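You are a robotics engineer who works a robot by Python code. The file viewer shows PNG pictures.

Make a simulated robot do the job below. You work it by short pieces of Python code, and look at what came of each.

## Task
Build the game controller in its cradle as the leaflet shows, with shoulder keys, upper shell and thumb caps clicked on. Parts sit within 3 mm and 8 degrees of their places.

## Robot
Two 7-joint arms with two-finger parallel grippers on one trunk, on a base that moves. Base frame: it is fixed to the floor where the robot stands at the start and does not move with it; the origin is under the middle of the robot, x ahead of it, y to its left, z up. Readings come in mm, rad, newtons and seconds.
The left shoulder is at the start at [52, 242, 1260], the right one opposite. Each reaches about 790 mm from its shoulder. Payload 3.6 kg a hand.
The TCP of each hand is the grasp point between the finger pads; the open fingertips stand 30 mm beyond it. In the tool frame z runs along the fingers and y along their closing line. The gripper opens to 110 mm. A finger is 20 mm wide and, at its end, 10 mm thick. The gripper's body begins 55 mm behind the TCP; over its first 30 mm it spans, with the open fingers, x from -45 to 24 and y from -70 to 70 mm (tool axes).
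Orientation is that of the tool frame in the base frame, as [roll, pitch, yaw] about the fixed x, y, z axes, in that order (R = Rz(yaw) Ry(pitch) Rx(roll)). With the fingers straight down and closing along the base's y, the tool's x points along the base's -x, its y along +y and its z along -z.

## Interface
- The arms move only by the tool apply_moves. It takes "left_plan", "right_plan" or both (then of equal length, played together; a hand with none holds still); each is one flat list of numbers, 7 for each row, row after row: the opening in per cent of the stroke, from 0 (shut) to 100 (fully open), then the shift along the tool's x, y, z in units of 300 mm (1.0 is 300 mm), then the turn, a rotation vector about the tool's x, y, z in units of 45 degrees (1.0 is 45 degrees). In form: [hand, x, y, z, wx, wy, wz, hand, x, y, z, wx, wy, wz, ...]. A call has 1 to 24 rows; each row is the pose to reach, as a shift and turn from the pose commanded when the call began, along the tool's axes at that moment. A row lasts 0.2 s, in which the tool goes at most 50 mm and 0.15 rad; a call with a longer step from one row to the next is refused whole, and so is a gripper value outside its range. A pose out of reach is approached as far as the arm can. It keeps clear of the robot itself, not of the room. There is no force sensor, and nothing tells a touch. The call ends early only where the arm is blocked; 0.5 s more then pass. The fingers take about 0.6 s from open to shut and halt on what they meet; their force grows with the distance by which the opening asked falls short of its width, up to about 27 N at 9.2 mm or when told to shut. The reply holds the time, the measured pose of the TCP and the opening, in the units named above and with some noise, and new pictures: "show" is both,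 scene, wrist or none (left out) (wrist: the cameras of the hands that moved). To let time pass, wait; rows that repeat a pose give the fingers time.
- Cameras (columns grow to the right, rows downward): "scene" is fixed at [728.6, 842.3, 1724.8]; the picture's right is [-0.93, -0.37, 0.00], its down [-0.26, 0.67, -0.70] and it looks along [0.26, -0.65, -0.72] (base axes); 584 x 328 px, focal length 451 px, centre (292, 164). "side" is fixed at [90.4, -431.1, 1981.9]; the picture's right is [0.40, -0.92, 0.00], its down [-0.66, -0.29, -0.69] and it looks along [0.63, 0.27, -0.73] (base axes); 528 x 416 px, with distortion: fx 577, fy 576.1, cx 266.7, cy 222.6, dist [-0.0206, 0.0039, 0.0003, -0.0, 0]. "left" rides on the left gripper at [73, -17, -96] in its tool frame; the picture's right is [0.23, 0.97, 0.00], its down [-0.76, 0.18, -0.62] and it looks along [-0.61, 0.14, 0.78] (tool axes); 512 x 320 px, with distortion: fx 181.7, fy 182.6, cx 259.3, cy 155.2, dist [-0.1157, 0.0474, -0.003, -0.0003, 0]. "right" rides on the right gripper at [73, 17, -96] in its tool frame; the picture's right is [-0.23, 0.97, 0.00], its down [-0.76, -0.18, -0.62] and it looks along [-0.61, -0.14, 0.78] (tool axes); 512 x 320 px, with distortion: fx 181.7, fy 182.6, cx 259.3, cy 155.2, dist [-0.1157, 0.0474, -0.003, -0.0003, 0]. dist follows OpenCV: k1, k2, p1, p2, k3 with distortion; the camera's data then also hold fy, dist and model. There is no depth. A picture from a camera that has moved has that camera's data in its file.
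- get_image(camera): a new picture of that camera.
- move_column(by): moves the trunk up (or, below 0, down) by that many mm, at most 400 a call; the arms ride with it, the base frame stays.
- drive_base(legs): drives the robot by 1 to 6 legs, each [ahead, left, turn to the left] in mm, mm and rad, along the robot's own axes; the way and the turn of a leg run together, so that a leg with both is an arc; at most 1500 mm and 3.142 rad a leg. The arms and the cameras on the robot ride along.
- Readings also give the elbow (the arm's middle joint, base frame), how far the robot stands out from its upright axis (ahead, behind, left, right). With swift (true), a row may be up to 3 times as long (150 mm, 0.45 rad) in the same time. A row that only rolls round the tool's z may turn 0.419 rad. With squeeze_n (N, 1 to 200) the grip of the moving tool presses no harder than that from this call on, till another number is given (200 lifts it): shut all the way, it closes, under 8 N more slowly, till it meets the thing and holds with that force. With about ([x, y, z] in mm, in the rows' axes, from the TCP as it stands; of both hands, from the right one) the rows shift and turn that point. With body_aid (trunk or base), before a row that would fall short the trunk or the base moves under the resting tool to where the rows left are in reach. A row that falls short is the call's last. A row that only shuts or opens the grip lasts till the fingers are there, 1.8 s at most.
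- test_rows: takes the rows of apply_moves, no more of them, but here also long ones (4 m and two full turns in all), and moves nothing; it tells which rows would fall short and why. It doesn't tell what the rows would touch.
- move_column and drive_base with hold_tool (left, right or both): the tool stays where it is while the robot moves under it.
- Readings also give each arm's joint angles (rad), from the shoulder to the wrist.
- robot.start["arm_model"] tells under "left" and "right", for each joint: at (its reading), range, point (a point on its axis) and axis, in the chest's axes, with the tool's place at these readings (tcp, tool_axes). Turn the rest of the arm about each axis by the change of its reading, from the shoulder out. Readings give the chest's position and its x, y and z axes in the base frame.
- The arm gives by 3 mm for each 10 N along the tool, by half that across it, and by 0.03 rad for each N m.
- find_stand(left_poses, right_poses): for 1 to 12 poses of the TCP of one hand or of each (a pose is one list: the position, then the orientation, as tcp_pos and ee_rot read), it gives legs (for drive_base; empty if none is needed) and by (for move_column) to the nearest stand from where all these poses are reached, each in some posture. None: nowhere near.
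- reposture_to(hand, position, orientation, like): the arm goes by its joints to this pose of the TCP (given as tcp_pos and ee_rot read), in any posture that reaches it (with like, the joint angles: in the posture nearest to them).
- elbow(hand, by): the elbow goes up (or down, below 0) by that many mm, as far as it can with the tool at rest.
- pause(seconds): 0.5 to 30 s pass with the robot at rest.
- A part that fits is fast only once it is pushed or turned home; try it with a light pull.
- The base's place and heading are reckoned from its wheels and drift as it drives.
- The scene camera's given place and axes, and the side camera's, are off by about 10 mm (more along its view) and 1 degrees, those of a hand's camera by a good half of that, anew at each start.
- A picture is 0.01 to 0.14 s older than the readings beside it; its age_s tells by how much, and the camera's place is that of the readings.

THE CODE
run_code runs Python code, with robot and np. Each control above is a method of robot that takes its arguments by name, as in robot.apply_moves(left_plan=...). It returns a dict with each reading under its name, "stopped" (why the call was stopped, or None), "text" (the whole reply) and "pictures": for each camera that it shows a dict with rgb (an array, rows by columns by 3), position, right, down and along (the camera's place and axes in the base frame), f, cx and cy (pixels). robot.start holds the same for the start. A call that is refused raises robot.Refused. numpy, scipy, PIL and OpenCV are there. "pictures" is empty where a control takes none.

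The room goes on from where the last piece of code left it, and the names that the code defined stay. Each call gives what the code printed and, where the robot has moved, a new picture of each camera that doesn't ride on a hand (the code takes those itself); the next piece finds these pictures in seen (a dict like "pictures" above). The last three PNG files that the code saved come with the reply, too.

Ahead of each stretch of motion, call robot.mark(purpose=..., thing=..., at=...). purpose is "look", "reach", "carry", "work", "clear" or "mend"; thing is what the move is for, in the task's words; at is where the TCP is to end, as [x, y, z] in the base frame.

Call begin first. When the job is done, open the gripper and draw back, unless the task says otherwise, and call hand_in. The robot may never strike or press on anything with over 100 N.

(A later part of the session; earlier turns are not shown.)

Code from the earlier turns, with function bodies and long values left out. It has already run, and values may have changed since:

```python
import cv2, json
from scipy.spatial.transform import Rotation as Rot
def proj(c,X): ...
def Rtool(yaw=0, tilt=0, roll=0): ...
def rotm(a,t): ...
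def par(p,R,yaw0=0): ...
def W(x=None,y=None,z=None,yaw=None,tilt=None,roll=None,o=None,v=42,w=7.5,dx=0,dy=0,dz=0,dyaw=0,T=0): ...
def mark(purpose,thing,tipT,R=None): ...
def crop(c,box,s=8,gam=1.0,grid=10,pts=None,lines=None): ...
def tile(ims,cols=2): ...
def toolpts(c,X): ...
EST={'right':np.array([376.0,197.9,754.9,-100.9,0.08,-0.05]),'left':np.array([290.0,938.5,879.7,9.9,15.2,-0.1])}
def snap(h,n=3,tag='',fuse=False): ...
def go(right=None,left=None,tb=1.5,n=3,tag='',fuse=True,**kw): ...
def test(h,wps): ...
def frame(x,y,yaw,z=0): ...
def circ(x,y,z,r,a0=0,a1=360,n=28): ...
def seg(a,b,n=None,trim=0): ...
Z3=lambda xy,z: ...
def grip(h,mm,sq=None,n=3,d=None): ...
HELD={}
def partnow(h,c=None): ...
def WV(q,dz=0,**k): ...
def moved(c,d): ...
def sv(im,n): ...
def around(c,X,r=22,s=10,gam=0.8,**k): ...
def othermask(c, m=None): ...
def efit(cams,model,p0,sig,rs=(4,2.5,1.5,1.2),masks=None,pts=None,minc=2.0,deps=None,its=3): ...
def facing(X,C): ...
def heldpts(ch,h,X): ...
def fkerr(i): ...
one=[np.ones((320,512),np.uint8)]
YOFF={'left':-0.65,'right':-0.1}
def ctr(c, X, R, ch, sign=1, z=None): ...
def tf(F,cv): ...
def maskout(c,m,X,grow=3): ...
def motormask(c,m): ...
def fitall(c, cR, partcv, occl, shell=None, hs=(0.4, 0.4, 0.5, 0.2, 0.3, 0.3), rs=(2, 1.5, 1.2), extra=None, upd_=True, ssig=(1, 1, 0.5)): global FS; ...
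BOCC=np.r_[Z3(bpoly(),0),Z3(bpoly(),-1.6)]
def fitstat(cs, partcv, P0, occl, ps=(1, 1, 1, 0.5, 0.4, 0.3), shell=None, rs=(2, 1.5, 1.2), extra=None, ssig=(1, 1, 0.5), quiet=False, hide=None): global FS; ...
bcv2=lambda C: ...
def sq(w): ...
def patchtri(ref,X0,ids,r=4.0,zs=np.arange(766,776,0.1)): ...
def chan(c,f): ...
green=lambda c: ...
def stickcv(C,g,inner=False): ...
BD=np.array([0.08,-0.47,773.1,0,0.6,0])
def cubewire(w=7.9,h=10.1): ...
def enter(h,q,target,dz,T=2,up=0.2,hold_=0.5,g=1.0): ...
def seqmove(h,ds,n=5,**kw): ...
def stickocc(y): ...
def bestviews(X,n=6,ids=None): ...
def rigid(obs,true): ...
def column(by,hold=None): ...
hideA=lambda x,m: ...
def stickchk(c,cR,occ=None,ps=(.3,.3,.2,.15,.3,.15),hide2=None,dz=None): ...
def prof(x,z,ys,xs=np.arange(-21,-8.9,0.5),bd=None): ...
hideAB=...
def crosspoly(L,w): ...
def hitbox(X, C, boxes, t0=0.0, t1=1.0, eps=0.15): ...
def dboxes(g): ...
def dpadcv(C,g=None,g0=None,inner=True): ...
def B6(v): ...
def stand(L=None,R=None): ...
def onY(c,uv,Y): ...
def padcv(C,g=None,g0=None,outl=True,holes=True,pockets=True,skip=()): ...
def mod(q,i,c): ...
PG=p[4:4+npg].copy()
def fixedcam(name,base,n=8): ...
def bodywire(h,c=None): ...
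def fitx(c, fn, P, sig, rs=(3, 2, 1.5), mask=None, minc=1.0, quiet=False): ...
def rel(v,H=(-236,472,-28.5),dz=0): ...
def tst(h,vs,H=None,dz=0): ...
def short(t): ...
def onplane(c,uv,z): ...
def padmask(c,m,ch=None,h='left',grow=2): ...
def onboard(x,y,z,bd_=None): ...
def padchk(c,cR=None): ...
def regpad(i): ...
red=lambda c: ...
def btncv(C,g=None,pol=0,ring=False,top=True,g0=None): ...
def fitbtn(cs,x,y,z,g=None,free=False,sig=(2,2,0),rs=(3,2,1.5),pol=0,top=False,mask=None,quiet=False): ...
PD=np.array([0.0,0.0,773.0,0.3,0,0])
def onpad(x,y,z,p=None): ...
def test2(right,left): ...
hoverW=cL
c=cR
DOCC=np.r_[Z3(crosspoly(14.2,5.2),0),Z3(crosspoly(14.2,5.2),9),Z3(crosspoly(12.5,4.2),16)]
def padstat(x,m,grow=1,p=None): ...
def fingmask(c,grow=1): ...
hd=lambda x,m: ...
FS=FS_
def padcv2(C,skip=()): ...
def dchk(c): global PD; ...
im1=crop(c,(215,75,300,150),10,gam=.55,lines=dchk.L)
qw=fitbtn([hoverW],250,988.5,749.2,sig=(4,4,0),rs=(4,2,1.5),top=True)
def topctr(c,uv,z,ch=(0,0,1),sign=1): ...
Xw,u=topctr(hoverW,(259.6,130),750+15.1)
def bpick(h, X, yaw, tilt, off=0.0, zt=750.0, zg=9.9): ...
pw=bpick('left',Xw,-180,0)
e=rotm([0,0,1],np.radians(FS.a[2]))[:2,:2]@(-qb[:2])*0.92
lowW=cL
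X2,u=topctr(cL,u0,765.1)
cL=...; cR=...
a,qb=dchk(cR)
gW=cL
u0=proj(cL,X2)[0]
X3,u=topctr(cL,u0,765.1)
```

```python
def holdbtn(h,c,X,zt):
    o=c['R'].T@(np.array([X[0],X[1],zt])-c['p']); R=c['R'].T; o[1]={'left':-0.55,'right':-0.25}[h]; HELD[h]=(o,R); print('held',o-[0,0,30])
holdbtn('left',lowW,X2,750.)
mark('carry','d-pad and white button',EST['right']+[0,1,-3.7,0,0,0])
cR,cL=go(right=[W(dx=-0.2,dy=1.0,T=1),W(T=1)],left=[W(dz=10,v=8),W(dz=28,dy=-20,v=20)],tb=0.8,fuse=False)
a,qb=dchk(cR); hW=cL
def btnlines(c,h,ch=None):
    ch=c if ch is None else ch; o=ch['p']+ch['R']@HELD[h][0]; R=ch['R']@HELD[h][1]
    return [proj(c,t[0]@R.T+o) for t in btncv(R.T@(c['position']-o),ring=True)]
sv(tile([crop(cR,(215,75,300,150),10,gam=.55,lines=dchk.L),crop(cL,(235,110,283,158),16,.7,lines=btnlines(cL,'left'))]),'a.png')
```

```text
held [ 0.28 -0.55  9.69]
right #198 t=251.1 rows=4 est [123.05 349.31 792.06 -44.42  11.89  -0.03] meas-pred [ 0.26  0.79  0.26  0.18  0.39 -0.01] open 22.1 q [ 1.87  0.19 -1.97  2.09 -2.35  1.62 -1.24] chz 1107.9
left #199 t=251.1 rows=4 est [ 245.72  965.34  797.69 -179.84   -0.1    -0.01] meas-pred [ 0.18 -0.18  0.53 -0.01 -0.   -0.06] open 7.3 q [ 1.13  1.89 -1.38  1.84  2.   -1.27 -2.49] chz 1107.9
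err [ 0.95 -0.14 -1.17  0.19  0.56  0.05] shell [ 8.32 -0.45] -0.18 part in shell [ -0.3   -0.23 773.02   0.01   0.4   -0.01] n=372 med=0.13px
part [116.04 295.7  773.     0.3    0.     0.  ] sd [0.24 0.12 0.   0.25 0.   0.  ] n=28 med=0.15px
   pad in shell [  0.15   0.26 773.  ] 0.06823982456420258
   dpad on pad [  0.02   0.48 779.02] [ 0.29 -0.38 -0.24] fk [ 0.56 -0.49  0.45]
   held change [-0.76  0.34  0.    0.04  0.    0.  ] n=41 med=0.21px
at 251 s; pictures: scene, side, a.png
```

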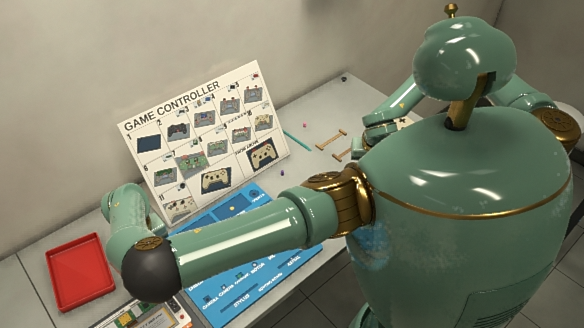

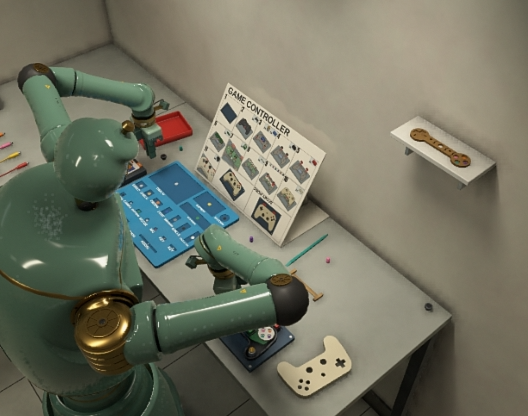

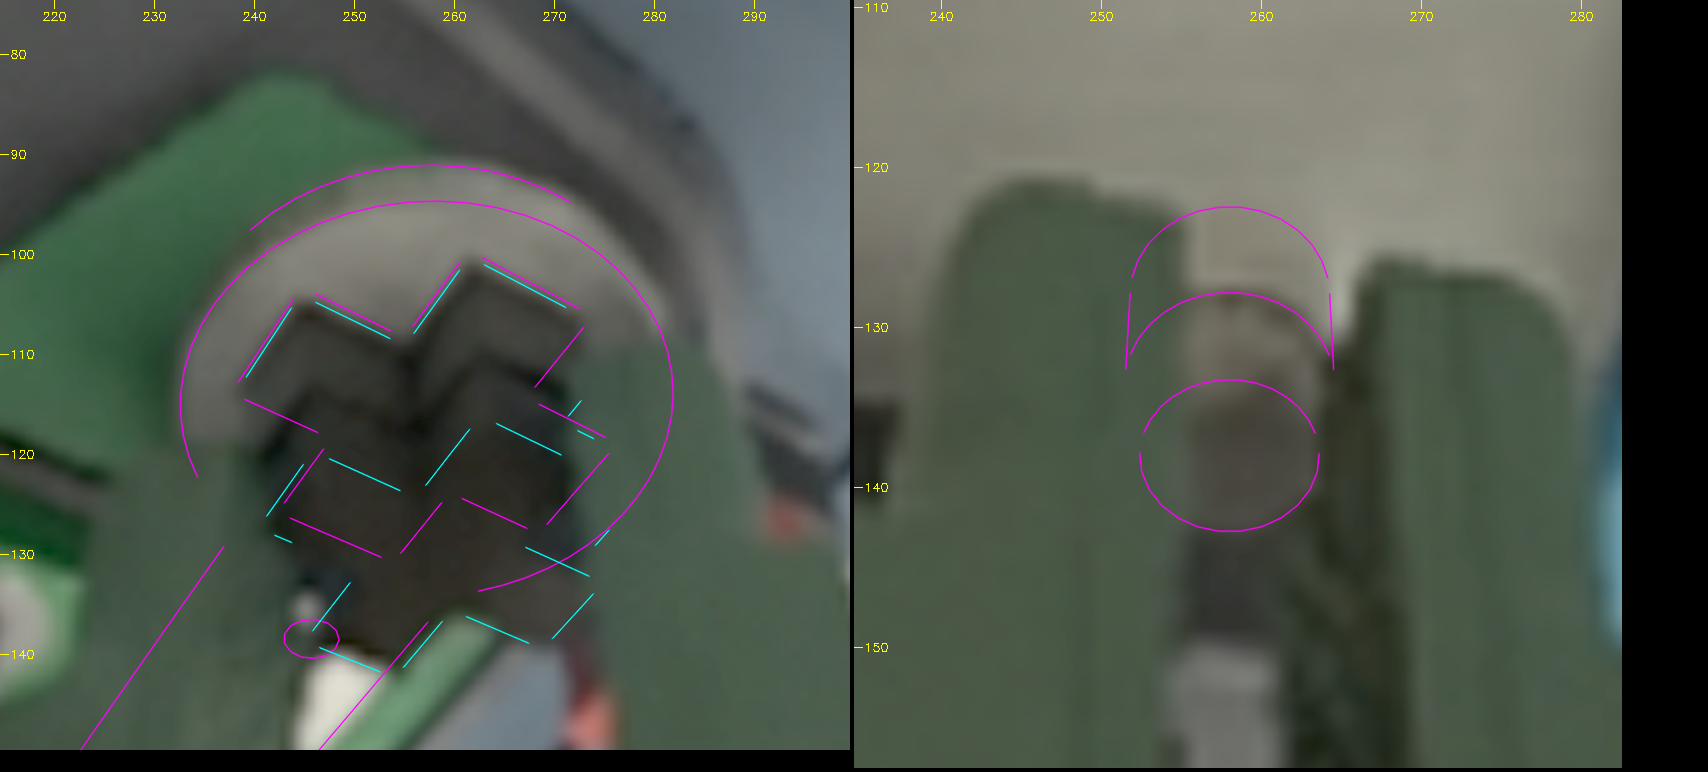

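```python
cR=go(right=[W(dy=-0.3,dyaw=-0.1,dz=-0.6,T=1),W(dz=-3.5,v=2),W(T=0.8)],tb=0.5,fuse=False)
a,qb=dchk(cR)
sv(tile([crop(cR,(215,75,300,150),10,gam=.55,lines=dchk.L),crop(cR,(215,75,300,150),10,gam=.45)]),'a.png')
```

```text
right #200 t=252.1 rows=5 est [123.05 349.01 787.96 -44.52  11.89  -0.03] meas-pred [ 0.68 -1.46  0.2   0.32  0.41  0.01] open 22.1 q [ 1.86  0.19 -1.98  2.09 -2.36  1.62 -1.24] chz 1107.9
err [ 1.31 -1.12 -1.    0.28  0.46  0.02] shell [ 8.45 -0.45] -0.13 part in shell [ -0.29  -0.2  772.97  -0.02   0.42  -0.02] n=376 med=0.13px
part [116.29 295.45 773.     0.45   0.     0.  ] sd [0.19 0.12 0.   0.23 0.   0.  ] n=29 med=0.12px
   pad in shell [  0.27   0.01 773.  ] 0.1633378451422285
   dpad on pad [  0.24  -0.56 775.09] [ 0.14 -0.28 -0.18] fk [ 0.7  -1.36  0.9 ]
   held change [ 0.35 -0.05  0.   -1.15  0.    0.  ] n=49 med=0.46px
at 252 s; pictures: scene, side, a.png
```

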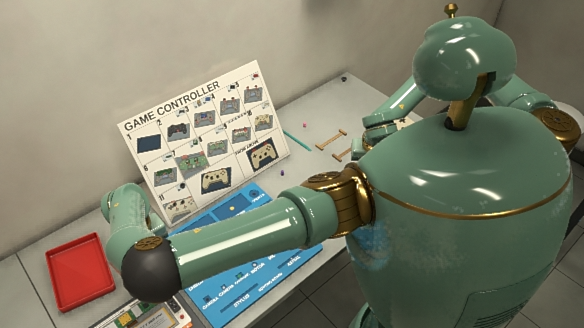

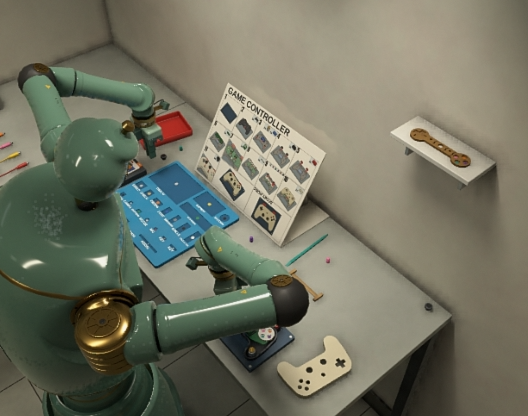

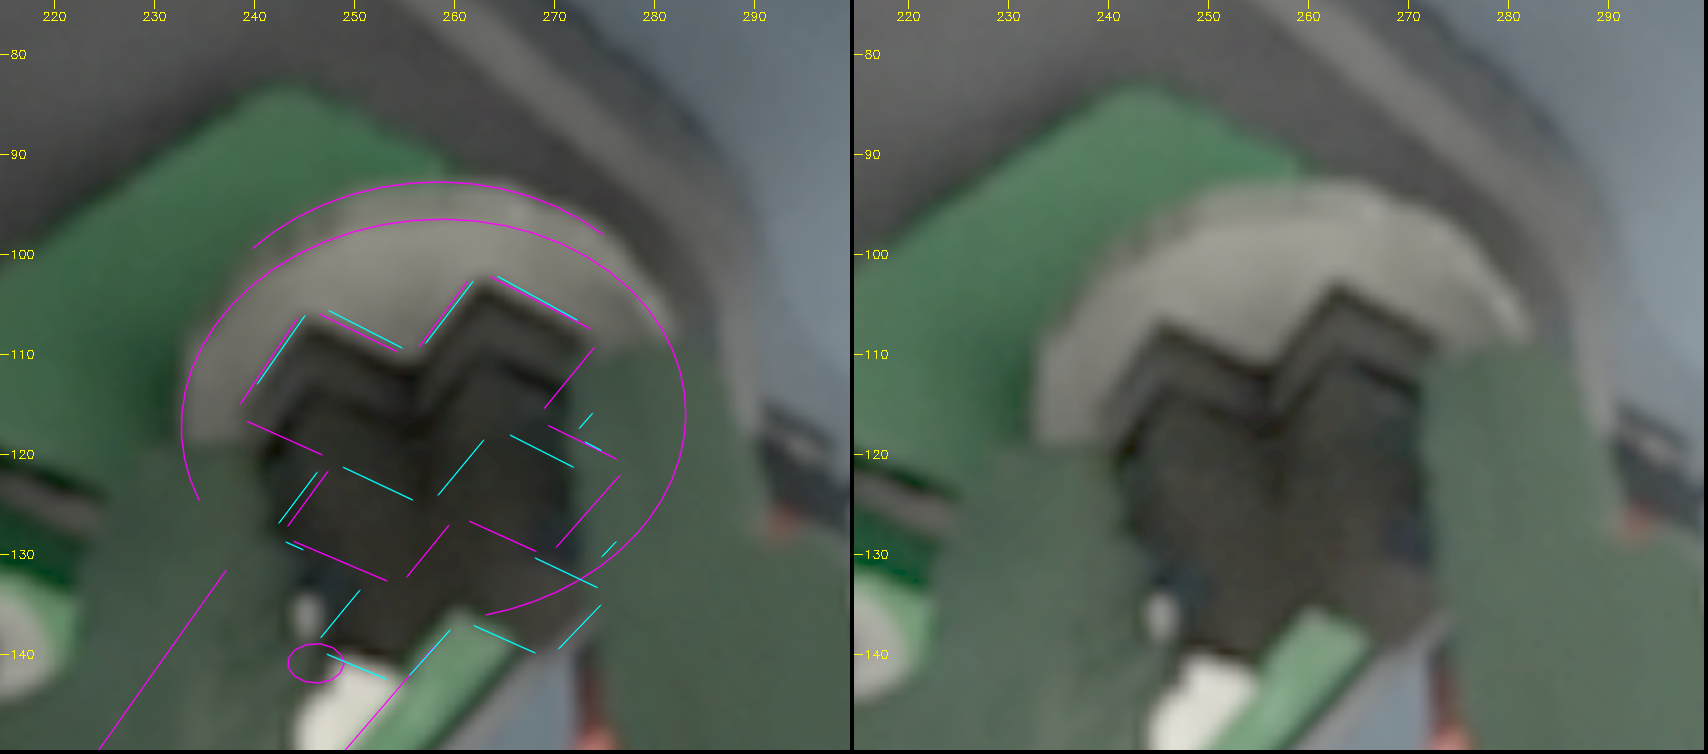

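```python
PD[:2]=[0.15,0.03]; PD[3]=0.12
def baim(h,x,y,z,yaw):
    # tip pose for an upright held button; tilt as picked
    R=Rtool(yaw,EST[h][4],EST[h][5]); Rp=R@HELD[h][1]; k=Rot.from_rotvec(np.cross(Rp[:,2],[0,0,1])).as_matrix(); R=k@R
    return par(np.array([x,y,z])-R@HELD[h][0],R,yaw)
vW=baim('left',*onpad(12.06,0,786),-180); vW[2]+=1; print(vW)
for yaw,t in((-10,15),(-15,20),(-25,15)):
    hp=np.array([411-7,326,786,yaw,t,0])
    wR=[W(dz=10,v=7),W(dz=22,dx=6,v=16),W(300,335,822,(yaw-44)/2,v=36),WV(hp,10,o=24,v=28),WV(hp,v=9)]
    wL=[W(225,860,825,v=36),W(140,400,830,v=46),WV(vW,24,v=30),WV(vW,5,v=12),WV(vW,v=4)]
    print(yaw,t); test2(wR+[WV(hp,-26)],wL)
```

```text
[ 127.94  295.01  796.69 -180.     -0.1    -0.01]
-10 15
22 left hand would fall short: row 18, 19, 20, 21, 22 (row 18: the arm would meet the other arm; short by 23.0 mm and 0.0 rad; the last pose is in reach with the trunk moved by -200.0 mm; with body_aid the robot looks for a place from which the rows are in reach)
-15 20
22 left hand would fall short: row 18, 19, 20, 21, 22 (row 18: the arm would meet the other arm; short by 11.0 mm and 0.0 rad; the last pose is in reach with the trunk moved by -200.0 mm; with body_aid the robot looks for a place from which the rows are in reach)
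-25 15
22 left hand would fall short: row 17, 18, 19, 20, 21, 22 (row 17: the arm would meet the other arm; short by 20.0 mm and 0.0 rad; the last pose is in reach with the trunk moved by -200.0 mm; with body_aid the robot looks for a place from which the rows are in reach)
at 252 s; pictures: scene, side
```

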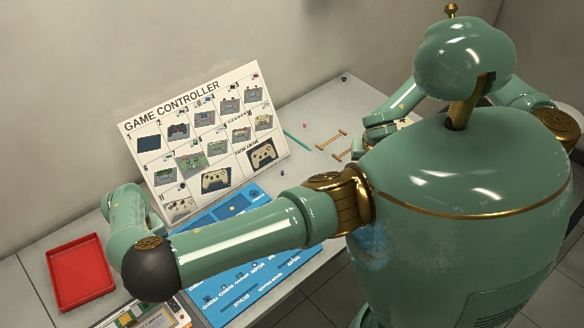

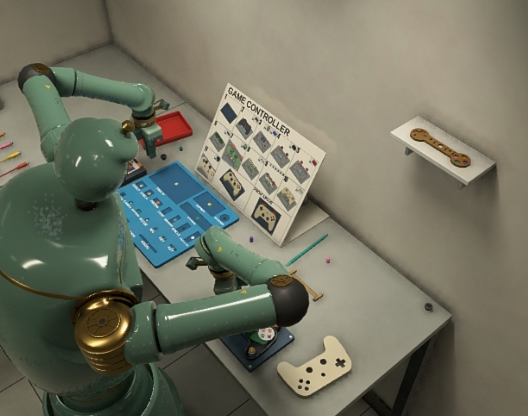

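```python
pk=np.array([100,68,838,10,12,0.])
wR=[W(dz=10,v=7),W(dz=24,dy=-8,v=16),W(112,190,836,-18,v=36),WV(pk,v=30)]
wL=[W(225,860,825,v=38),W(140,400,830,v=46),WV(vW,24,v=30),WV(vW,5,v=12),WV(vW,v=4)]
test2(wR,wL)
for v in([125,232,785,-180,0,0],[125,232,785,-90,0,0],[110,244,785,0,0,0],[141,244,785,-180,15,0],[125,255,785,-45,20,0],[125,255,785,-90,20,0]):
    print(v,end=' '); test2(wR,wL[:2]+[WV(v,30),WV(v)])
```

```text
21 every row is in reach
[125, 232, 785, -180, 0, 0] 20 every row is in reach
[125, 232, 785, -90, 0, 0] 28 every row is in reach
[110, 244, 785, 0, 0, 0] 40 every row is in reach
[141, 244, 785, -180, 15, 0] 20 every row is in reach
[125, 255, 785, -45, 20, 0] 34 every row is in reach
[125, 255, 785, -90, 20, 0] 28 every row is in reach
at 252 s; pictures: scene, side
```

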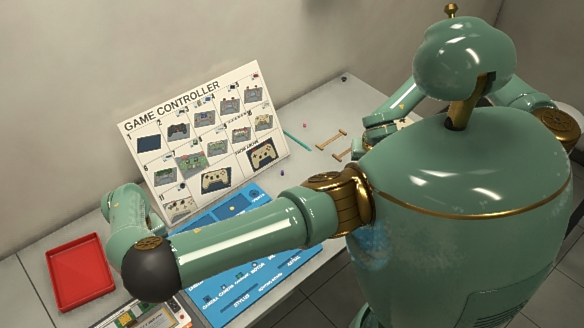

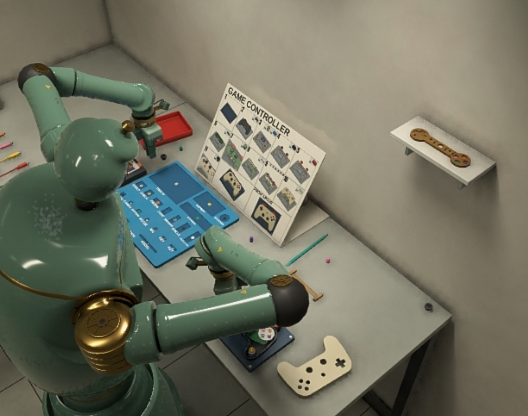

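```python
mark('clear','d-pad',pk)
c=grip('right',29); relD=c
wR=[W(dz=10,v=7),W(dz=24,dy=-8,v=16),W(112,190,836,-18,o=60,v=36),WV(pk,o=96,v=30)]
mark('carry','white button',vW)
cR,cL=go(right=wR,left=wL)
sv(tile([cv2.resize(x['rgb'],None,fx=2.5,fy=2.5,interpolation=cv2.INTER_CUBIC) for x in(cL,cR)],1),'a.png')
```

```text
right #201 t=252.9 grip -> 31.1 meas-pred [ 0.24  0.33 -0.46  0.32  0.41 -0.  ]
right #202 t=258.0 rows=21 est [ 99.96  67.14 838.6   10.15  12.07   0.14] meas-pred [-0.05 -1.16  0.81  0.2   0.09  0.18] open 96.1 q [ 2.43  1.12 -2.5   2.14 -1.92  1.1  -3.02] chz 1107.5
left #203 t=258.0 rows=21 est [ 126.29  294.84  798.06 -179.85   -0.21    0.18] meas-pred [-1.93 -0.2   1.6   0.17 -0.13  0.21] open 7.3 q [ 1.39 -0.03 -1.42  1.62  1.9  -2.16 -0.47] chz 1107.5
at 258 s; pictures: scene, side, a.png
```

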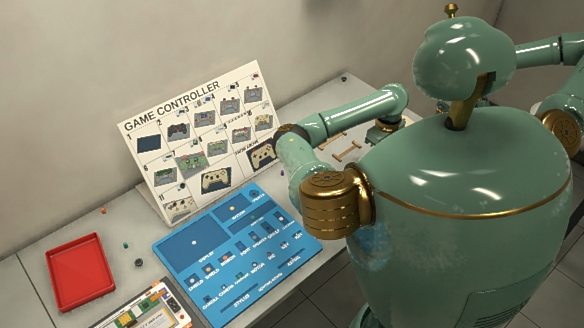

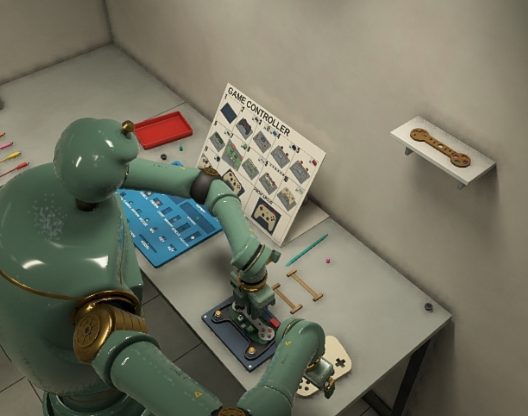

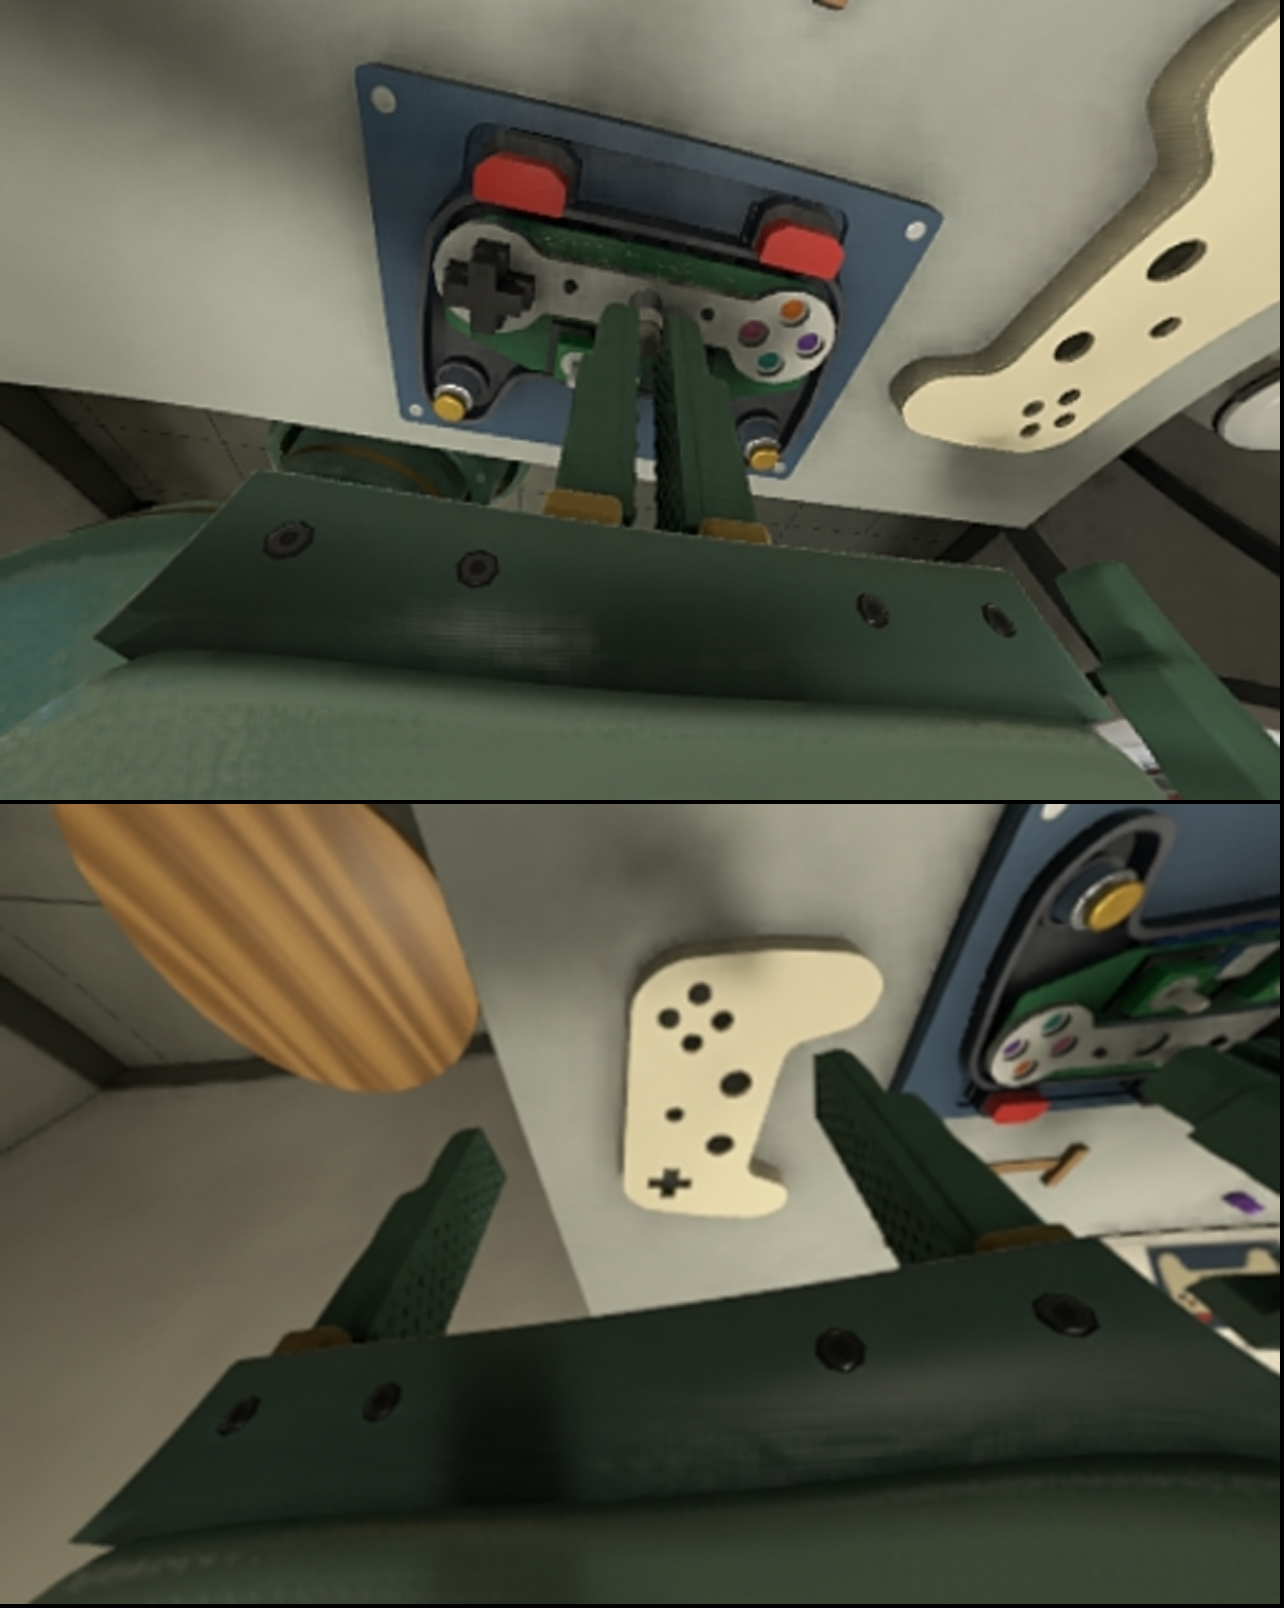

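```python
POCK={'white':(12.06,0),'orange':(20.35,-52.1),'teal':(-2.35,-52.1),'pink':(9,-40.75),'purple':(9,-63.45)}; PKI={'white':'home','orange':0,'teal':1,'pink':2,'purple':3}
PLACED=[]
BOC=np.r_[circ(0,0,0,5.3,n=12),circ(0,0,9,5.3,n=12),circ(0,0,15.5,4.4,n=12)]
def onpadX(X,p=None):
    p=PD if p is None else p; return FS(frame(p[0],p[1],p[3],p[2])(X))
def partsmask(x,m,g=1):
    for k in([14,5],[5,14]): m=maskout(x,m,onpadX(np.r_[Z3(sq(1)*k,2.3),Z3(sq(1)*k,18.3)]+[9,52.1,0]),g)
    for n in PLACED: m=maskout(x,m,onpadX(BOC+[*POCK[n],2.3]),g)
    return m
def padcv3(C,skip=()):
    cv=padcv2(C,skip=('dpad',)+tuple(skip)); return cv
def bchk(c,name,cR=None,show=True):
    global PD
    h=c['hand']; dz=(c['dev'][2]-(c['par'][2]-c['pred'][2])); c0=moved(c,[0,0,dz-1.2]) if dz>1.8 else c
    X=heldpts(c0,h,BOC); hd=lambda x,m:partsmask(x,padstat(x,maskout(x,hideAB(x,m),X,2)))
    cs=[c0]+([cR] if cR is not None else [])
    bd=fitstat(cs,bcv2,BD,BOCC,ps=(.3,.3,.2,.15,.3,.15),hide=hd,rs=(2.5,1.5,1.2)); A=fitstat.cams; a=A[0]
    X=heldpts(a,h,BOC); o_=FS([PD[:3]])[0]; ms=[partsmask(x,hideAB(x,maskout(x,fingmask(x) if x is a else othermask(x,fingmask(x)),X,1))) for x in A]
    q=fitx(A,lambda C:padcv3(C,[PKI[n] for n in PLACED]),np.r_[o_,FS.a[2]+PD[3]],(.5,.5,.15,.3),mask=ms,rs=(2,1.5,1.2),quiet=True); L=efit.lines
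    pd=np.r_[FS.inv(q[:3]),q[3]-FS.a[2]]; print('   pad in shell',pd,efit.info); p_,e_=partnow(h,a); qb=frame(q[0],q[1],q[3]).inv(p_)-[*POCK[name],0]
    up=(a['R']@HELD[h][1])[:,2]; print('   %s off pocket'%name,qb,'lean',np.degrees(up[:2]),'fk',fkerr(c['id'])[:3]); bchk.pd=pd; bchk.A=A; bchk.q=q
    if show:
        T_=frame(q[0],q[1],q[3],q[2])([[*POCK[name],8]])[0]; ims=[]
        for x,l in zip(A,L):
            ring=proj(x,frame(q[0],q[1],q[3],q[2])(circ(*POCK[name],4.77,5.68)))
            ims+=[around(x,T_,24,13,.55,lines=l+[(ring,2)]+[(u,1) for u in btnlines(x,h,a)]),around(x,T_,24,13,.55)]
        sv(tile(ims,2),'a.png')
    return a,qb
a,qb=bchk(cL,'white')
c=cL; X=heldpts(a,'left',BOC)
F_=frame(*bchk.q[[0,1,3,2]]); o_=F_([[9,52.1,2.3]])[0]
qd=fitx(a,dpadcv,np.r_[o_,bchk.q[3]],(.6,.6,.5,1.5),mask=one,rs=(1.5,1.2)); print('dpad',F_.inv(qd[:3]),qd[3]-bchk.q[3])
sv(crop(a,(160,70,350,160),9,.6,lines=efit.lines[0]),'b.png')
```

```text
err [ 0.12 -0.19 -1.12  0.03 -0.02  0.16] shell [ 8.65 -0.18] -0.02 part in shell [ -0.12  -0.36 773.15  -0.08   0.56  -0.05] n=431 med=0.11px
   pad in shell [ -0.21  -0.1  773.17  -0.21] n=172 med=0.11px
   white off pocket [ -1.33  -0.5  787.25] lean [-0.14  0.34] fk [-1.55  0.21  2.4 ]
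part [124.5  347.51 774.85   1.54   0.     0.  ] sd [0.21 0.11 0.35 0.32 0.   0.  ] n=68 med=0.20px
dpad [ 8.66 51.87  1.68] 1.3545760916706873
at 258 s; pictures: a.png, b.png
```

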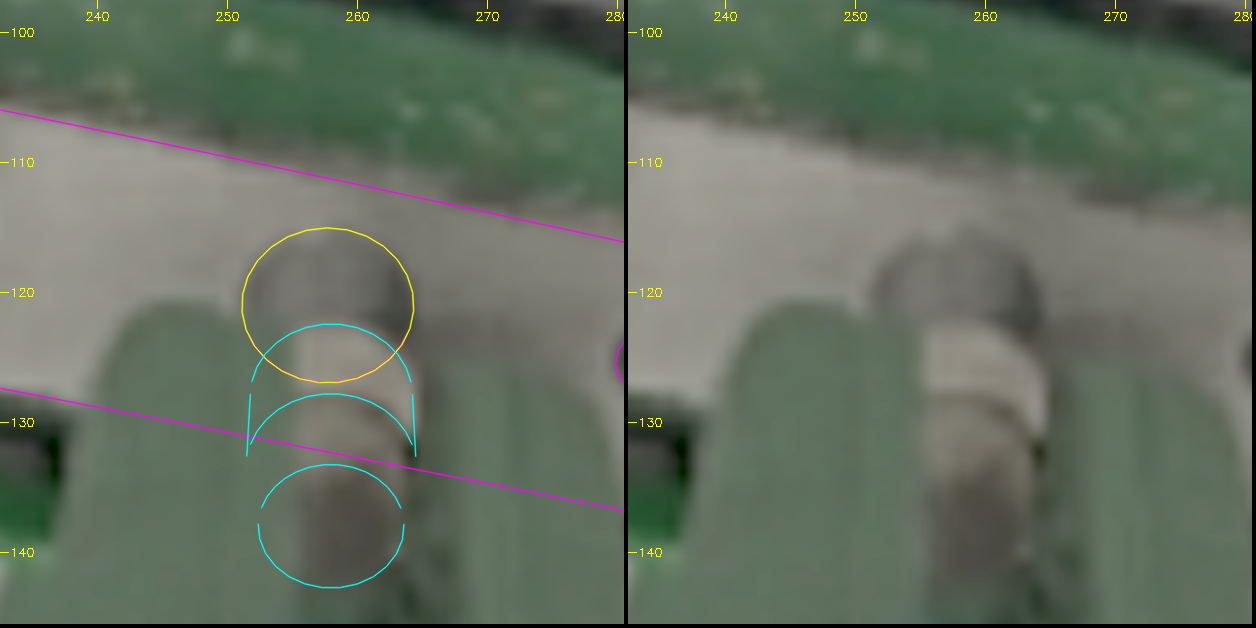

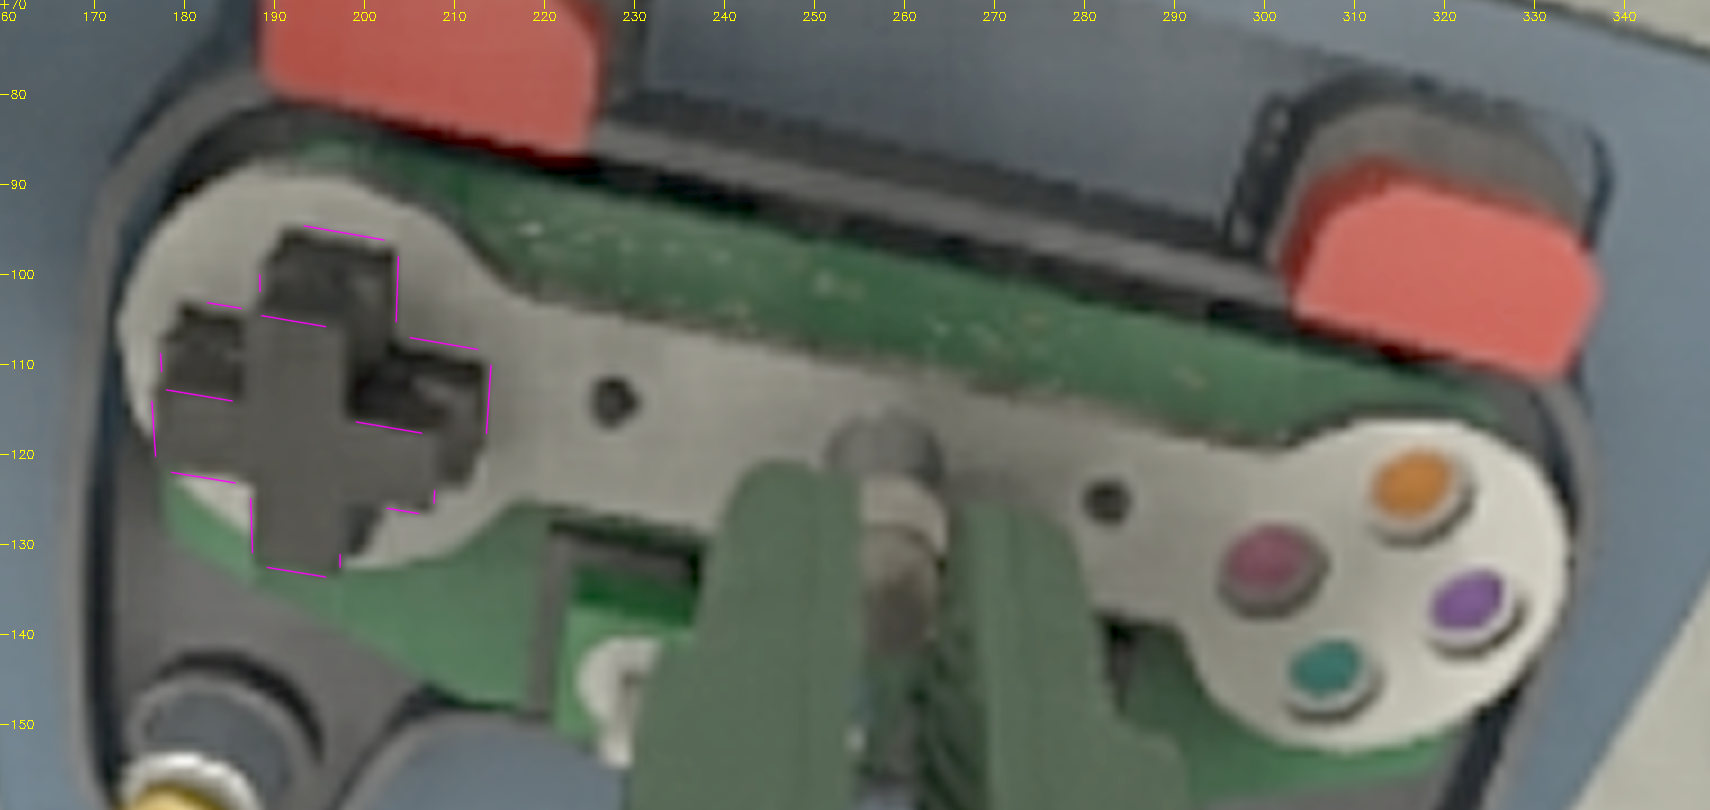

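```python
def heldbtnfit(cs,h,ch=None,ring=True,sig=(.6,.6,0),apply=False,top=False):
    cs=cs if isinstance(cs,list) else [cs]; o0,R0=HELD[h]; ms=[]
    for c in cs:
        m=np.ones((320,512),np.uint8); w=c['open']+0.6
        for s in(-1,1): m=maskout(c,m,toolpts(c,[[x,s*y-0.4,z] for x in(-10,10) for y in(w/2,w/2+10) for z in(-20,30.3)]),0)
        ms.append(m)
    cc=[c if ch is None else ch(c) for c in cs]; C=[(c['R']@R0).T@(c['position']-c['p']-c['R']@o0) for c in cs]
    cv=[btncv(x,ring=ring,top=top) for x in C]
    q=efit(cc,lambda q,i,c:(c,[((t[0]@R0.T+o0+q)@c['R'].T+c['p'],)+tuple(t[1:]) for t in cv[i]]),np.zeros(3),sig,rs=(1.5,1.2,1.2),masks=ms,minc=1.0)
    print('   held shift',q,'sd',efit.sd,efit.info,'->',o0+q-[0,0,30])
    if apply: HELD[h]=(o0+q,R0)
    return q
for cs in(cL,gW,hW): q=heldbtnfit(cs,'left')
q=heldbtnfit(cL,'left'); sv(tile([crop(cL,(240,112,278,150),22,.55,lines=efit.lines[0]),crop(cL,(240,112,278,150),22,.55)]),'a.png')
```

```text
held shift [-0.15  0.24  0.  ] sd [0.12 0.16 0.  ] n=17 med=0.08px -> [ 0.13 -0.31  9.69]
   held shift [-0.17  0.29  0.  ] sd [0.11 0.16 0.  ] n=17 med=0.11px -> [ 0.11 -0.26  9.69]
   held shift [-0.03 -0.14  0.  ] sd [0.15 0.19 0.  ] n=16 med=0.22px -> [ 0.25 -0.69  9.69]
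   held shift [-0.15  0.24  0.  ] sd [0.12 0.16 0.  ] n=17 med=0.08px -> [ 0.13 -0.31  9.69]
at 258 s; pictures: a.png
```

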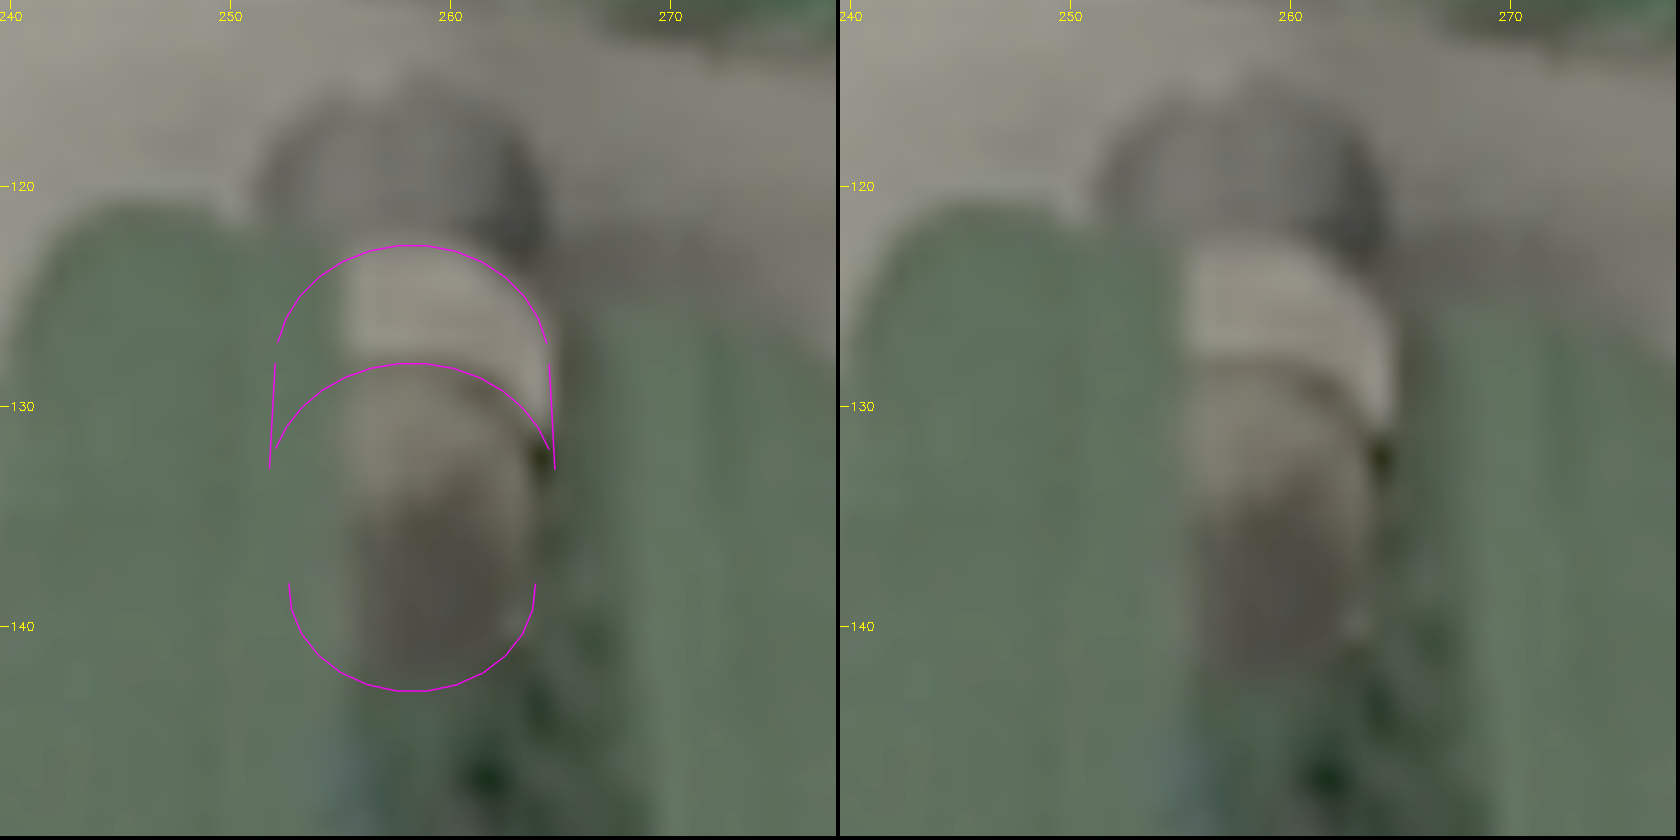

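```python
HELD['left']=(np.array([0.15,-0.35,39.69]),HELD['left'][1]); PD[:4]=[-0.05,-0.05,773.1,-0.1]
def bstep(h,qb,z,g=0.85,first=0.35,v=2.6,lean=None):
    e=rotm([0,0,1],np.radians(FS.a[2]))[:2,:2]@(-np.array(qb[:2]))*g; dz=z-qb[2]
    return go(**{h:[W(dx=e[0],dy=e[1],dz=dz*first,T=1),W(dz=dz*(1-first),v=v,T=0.7),W(T=0.8)]},tb=0.5,fuse=False)
mark('carry','white button',EST['left']+[1.3,0.6,-12,0,0,0])
cL=bstep('left',qb+[-0.13,-0.2,0],779.2); a,qb=bchk(cL,'white')
```

```text
left #204 t=259.2 rows=5 est [ 127.53  295.44  790.01 -179.85   -0.21    0.18] meas-pred [-0.4  -0.64 -1.33  0.06  0.05  0.04] open 7.3 q [ 1.36 -0.03 -1.42  1.61  1.87 -2.15 -0.49] chz 1106.7
err [-0.2  -1.   -1.92  0.02 -0.02  0.09] shell [ 8.63 -0.2 ] -0.06 part in shell [ -0.18  -0.35 773.11  -0.06   0.46  -0.08] n=445 med=0.12px
   pad in shell [ -0.21  -0.14 773.17  -0.17] n=159 med=0.12px
   white off pocket [ -0.54  -0.83 778.4 ] lean [-0.14  0.27] fk [-0.47 -0.92 -0.58]
at 259 s; pictures: scene, side, a.png
```

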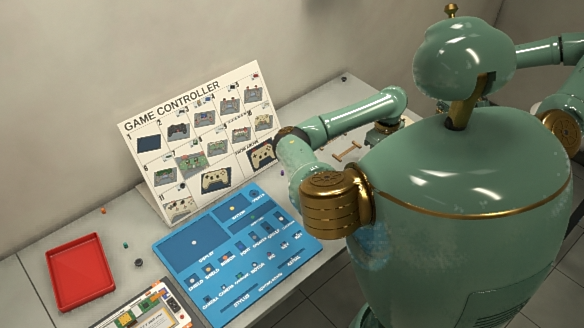

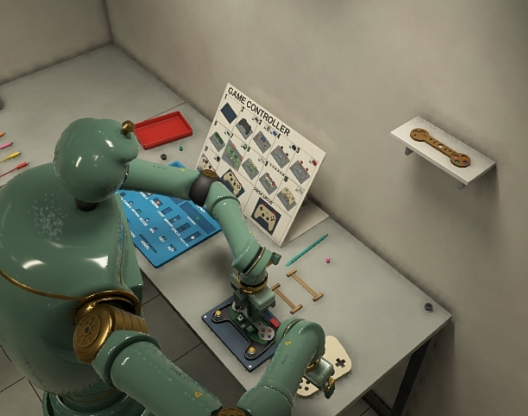

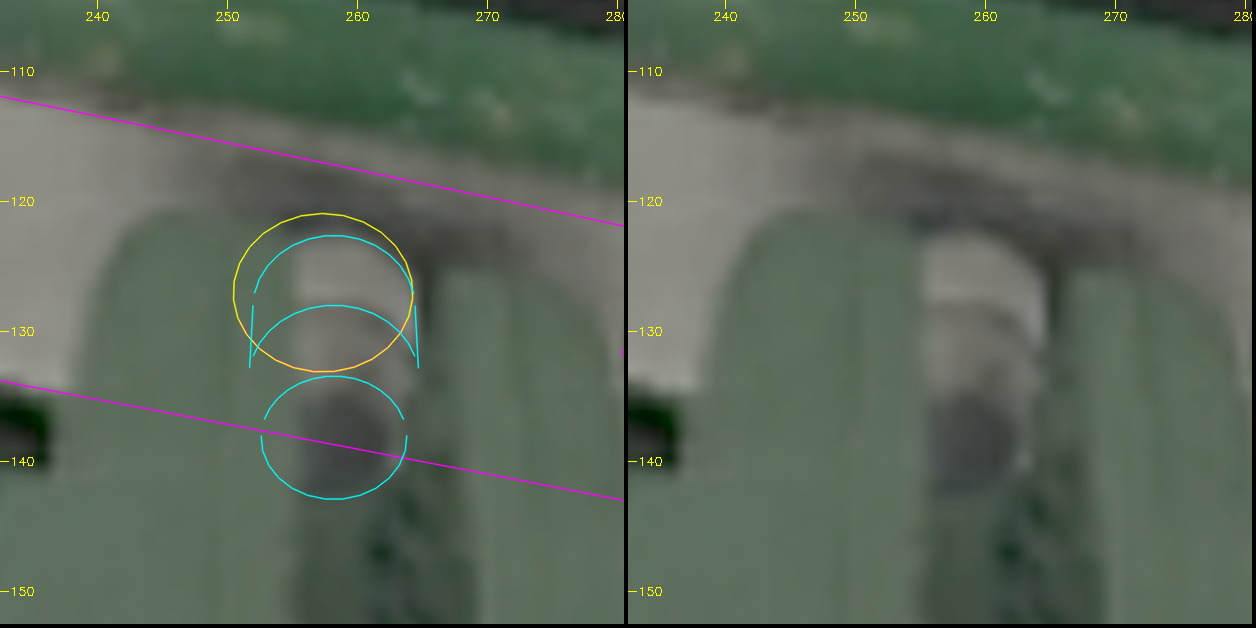

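```python
cL=go(left=[W(dx=0.45,dy=0.7,dz=0.2,T=1),W(T=0.6),W(dz=-3.6,v=2),W(T=0.8)],tb=0.4,fuse=False); a,qb=bchk(cL,'white')
```

```text
left #205 t=260.3 rows=5 est [ 127.98  296.14  786.61 -179.85   -0.21    0.18] meas-pred [ 0.   -0.11 -0.95  0.    0.04  0.01] open 7.3 q [ 1.36 -0.02 -1.42  1.61  1.86 -2.14 -0.5 ] chz 1106.7
err [ 0.06 -0.81 -1.62  0.02 -0.11  0.06] shell [ 8.62 -0.14] 0.05 part in shell [ -0.08  -0.34 773.08  -0.1    0.49  -0.07] n=442 med=0.12px
   pad in shell [ -0.13  -0.13 773.04  -0.29] n=153 med=0.10px
   white off pocket [  0.12  -0.01 775.3 ] lean [-0.22  0.24] fk [-0.14 -0.31 -0.48]
at 260 s; pictures: scene, side, a.png
```

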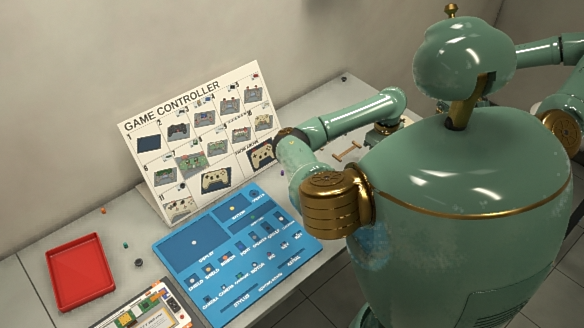

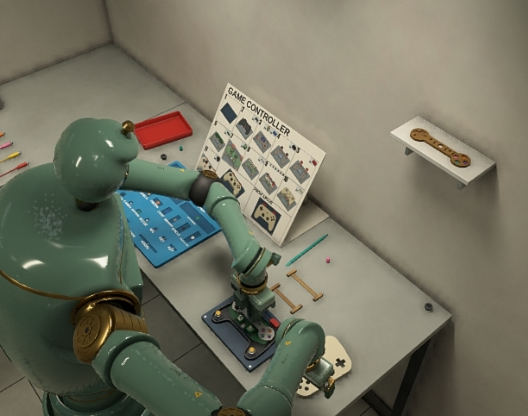

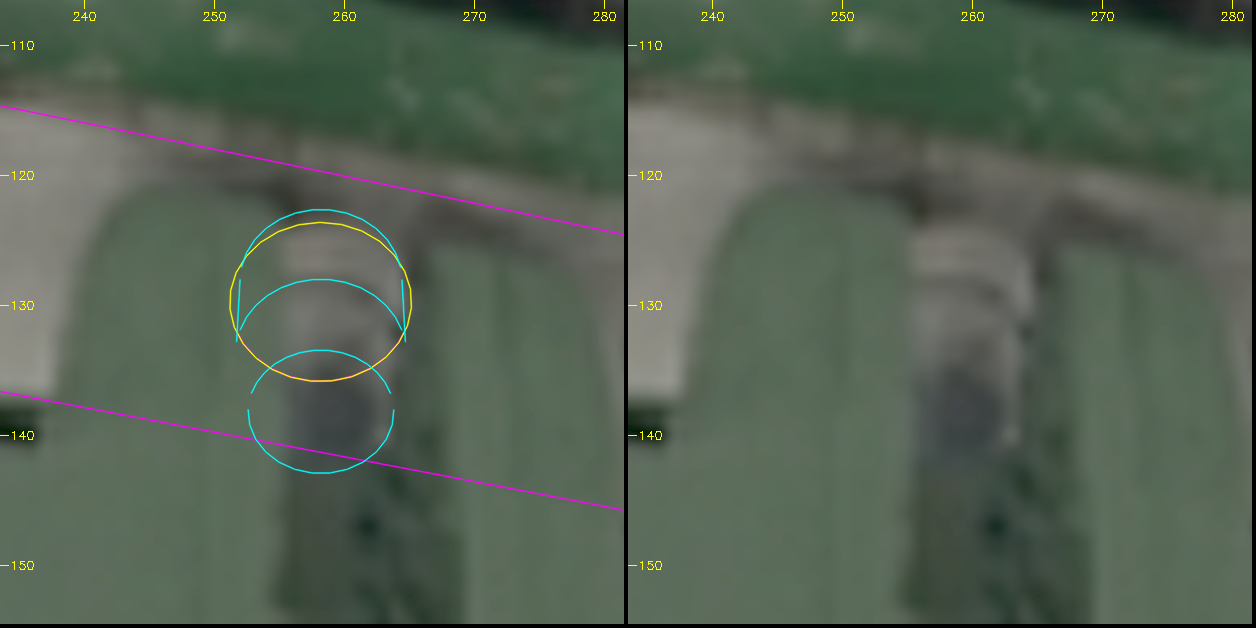

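```python
PLACED.append('white'); seatW=cL
hp=np.array([295,517,784,-100,0,0.])
wL=[W(dz=10,v=7),W(dz=18,dx=4,dy=6,v=14),W(215,410,818,-140,o=24,v=30),WV(hp,12,v=26),WV(hp,v=9)]
if 'every row' in test('left',wL)['text']:
    mark('clear','white button',EST['left']+[0,0,28,0,0,0])
    c=grip('left',15); relW=c
    mark('reach','purple button',hp-[0,0,24,0,0,0])
    c=go(left=wL); hoverU=c
    cR=snap('right',5)
    sv(cv2.resize(c['rgb'],None,fx=2.5,fy=2.5,interpolation=cv2.INTER_CUBIC),'a.png')
    sv(tile([around(c,(295,517,757),24,13,.7),crop(cR,(380,20,512,140),6,.55)]),'b.png')
```

```text
left 17 every row is in reach
left #206 t=261.3 grip -> 15.6 meas-pred [ 0.03 -0.54 -0.78 -0.29  0.12 -0.1 ]
left #207 t=265.1 rows=17 est [ 295.47  516.06  784.21 -100.28   -0.02   -0.07] meas-pred [ 0.59 -1.17  0.27 -0.34 -0.02 -0.08] open 24.2 q [ 1.42  0.71 -1.39  1.82  1.9  -1.91  0.29] chz 1106.3
at 265 s; pictures: scene, side, a.png, b.png
```

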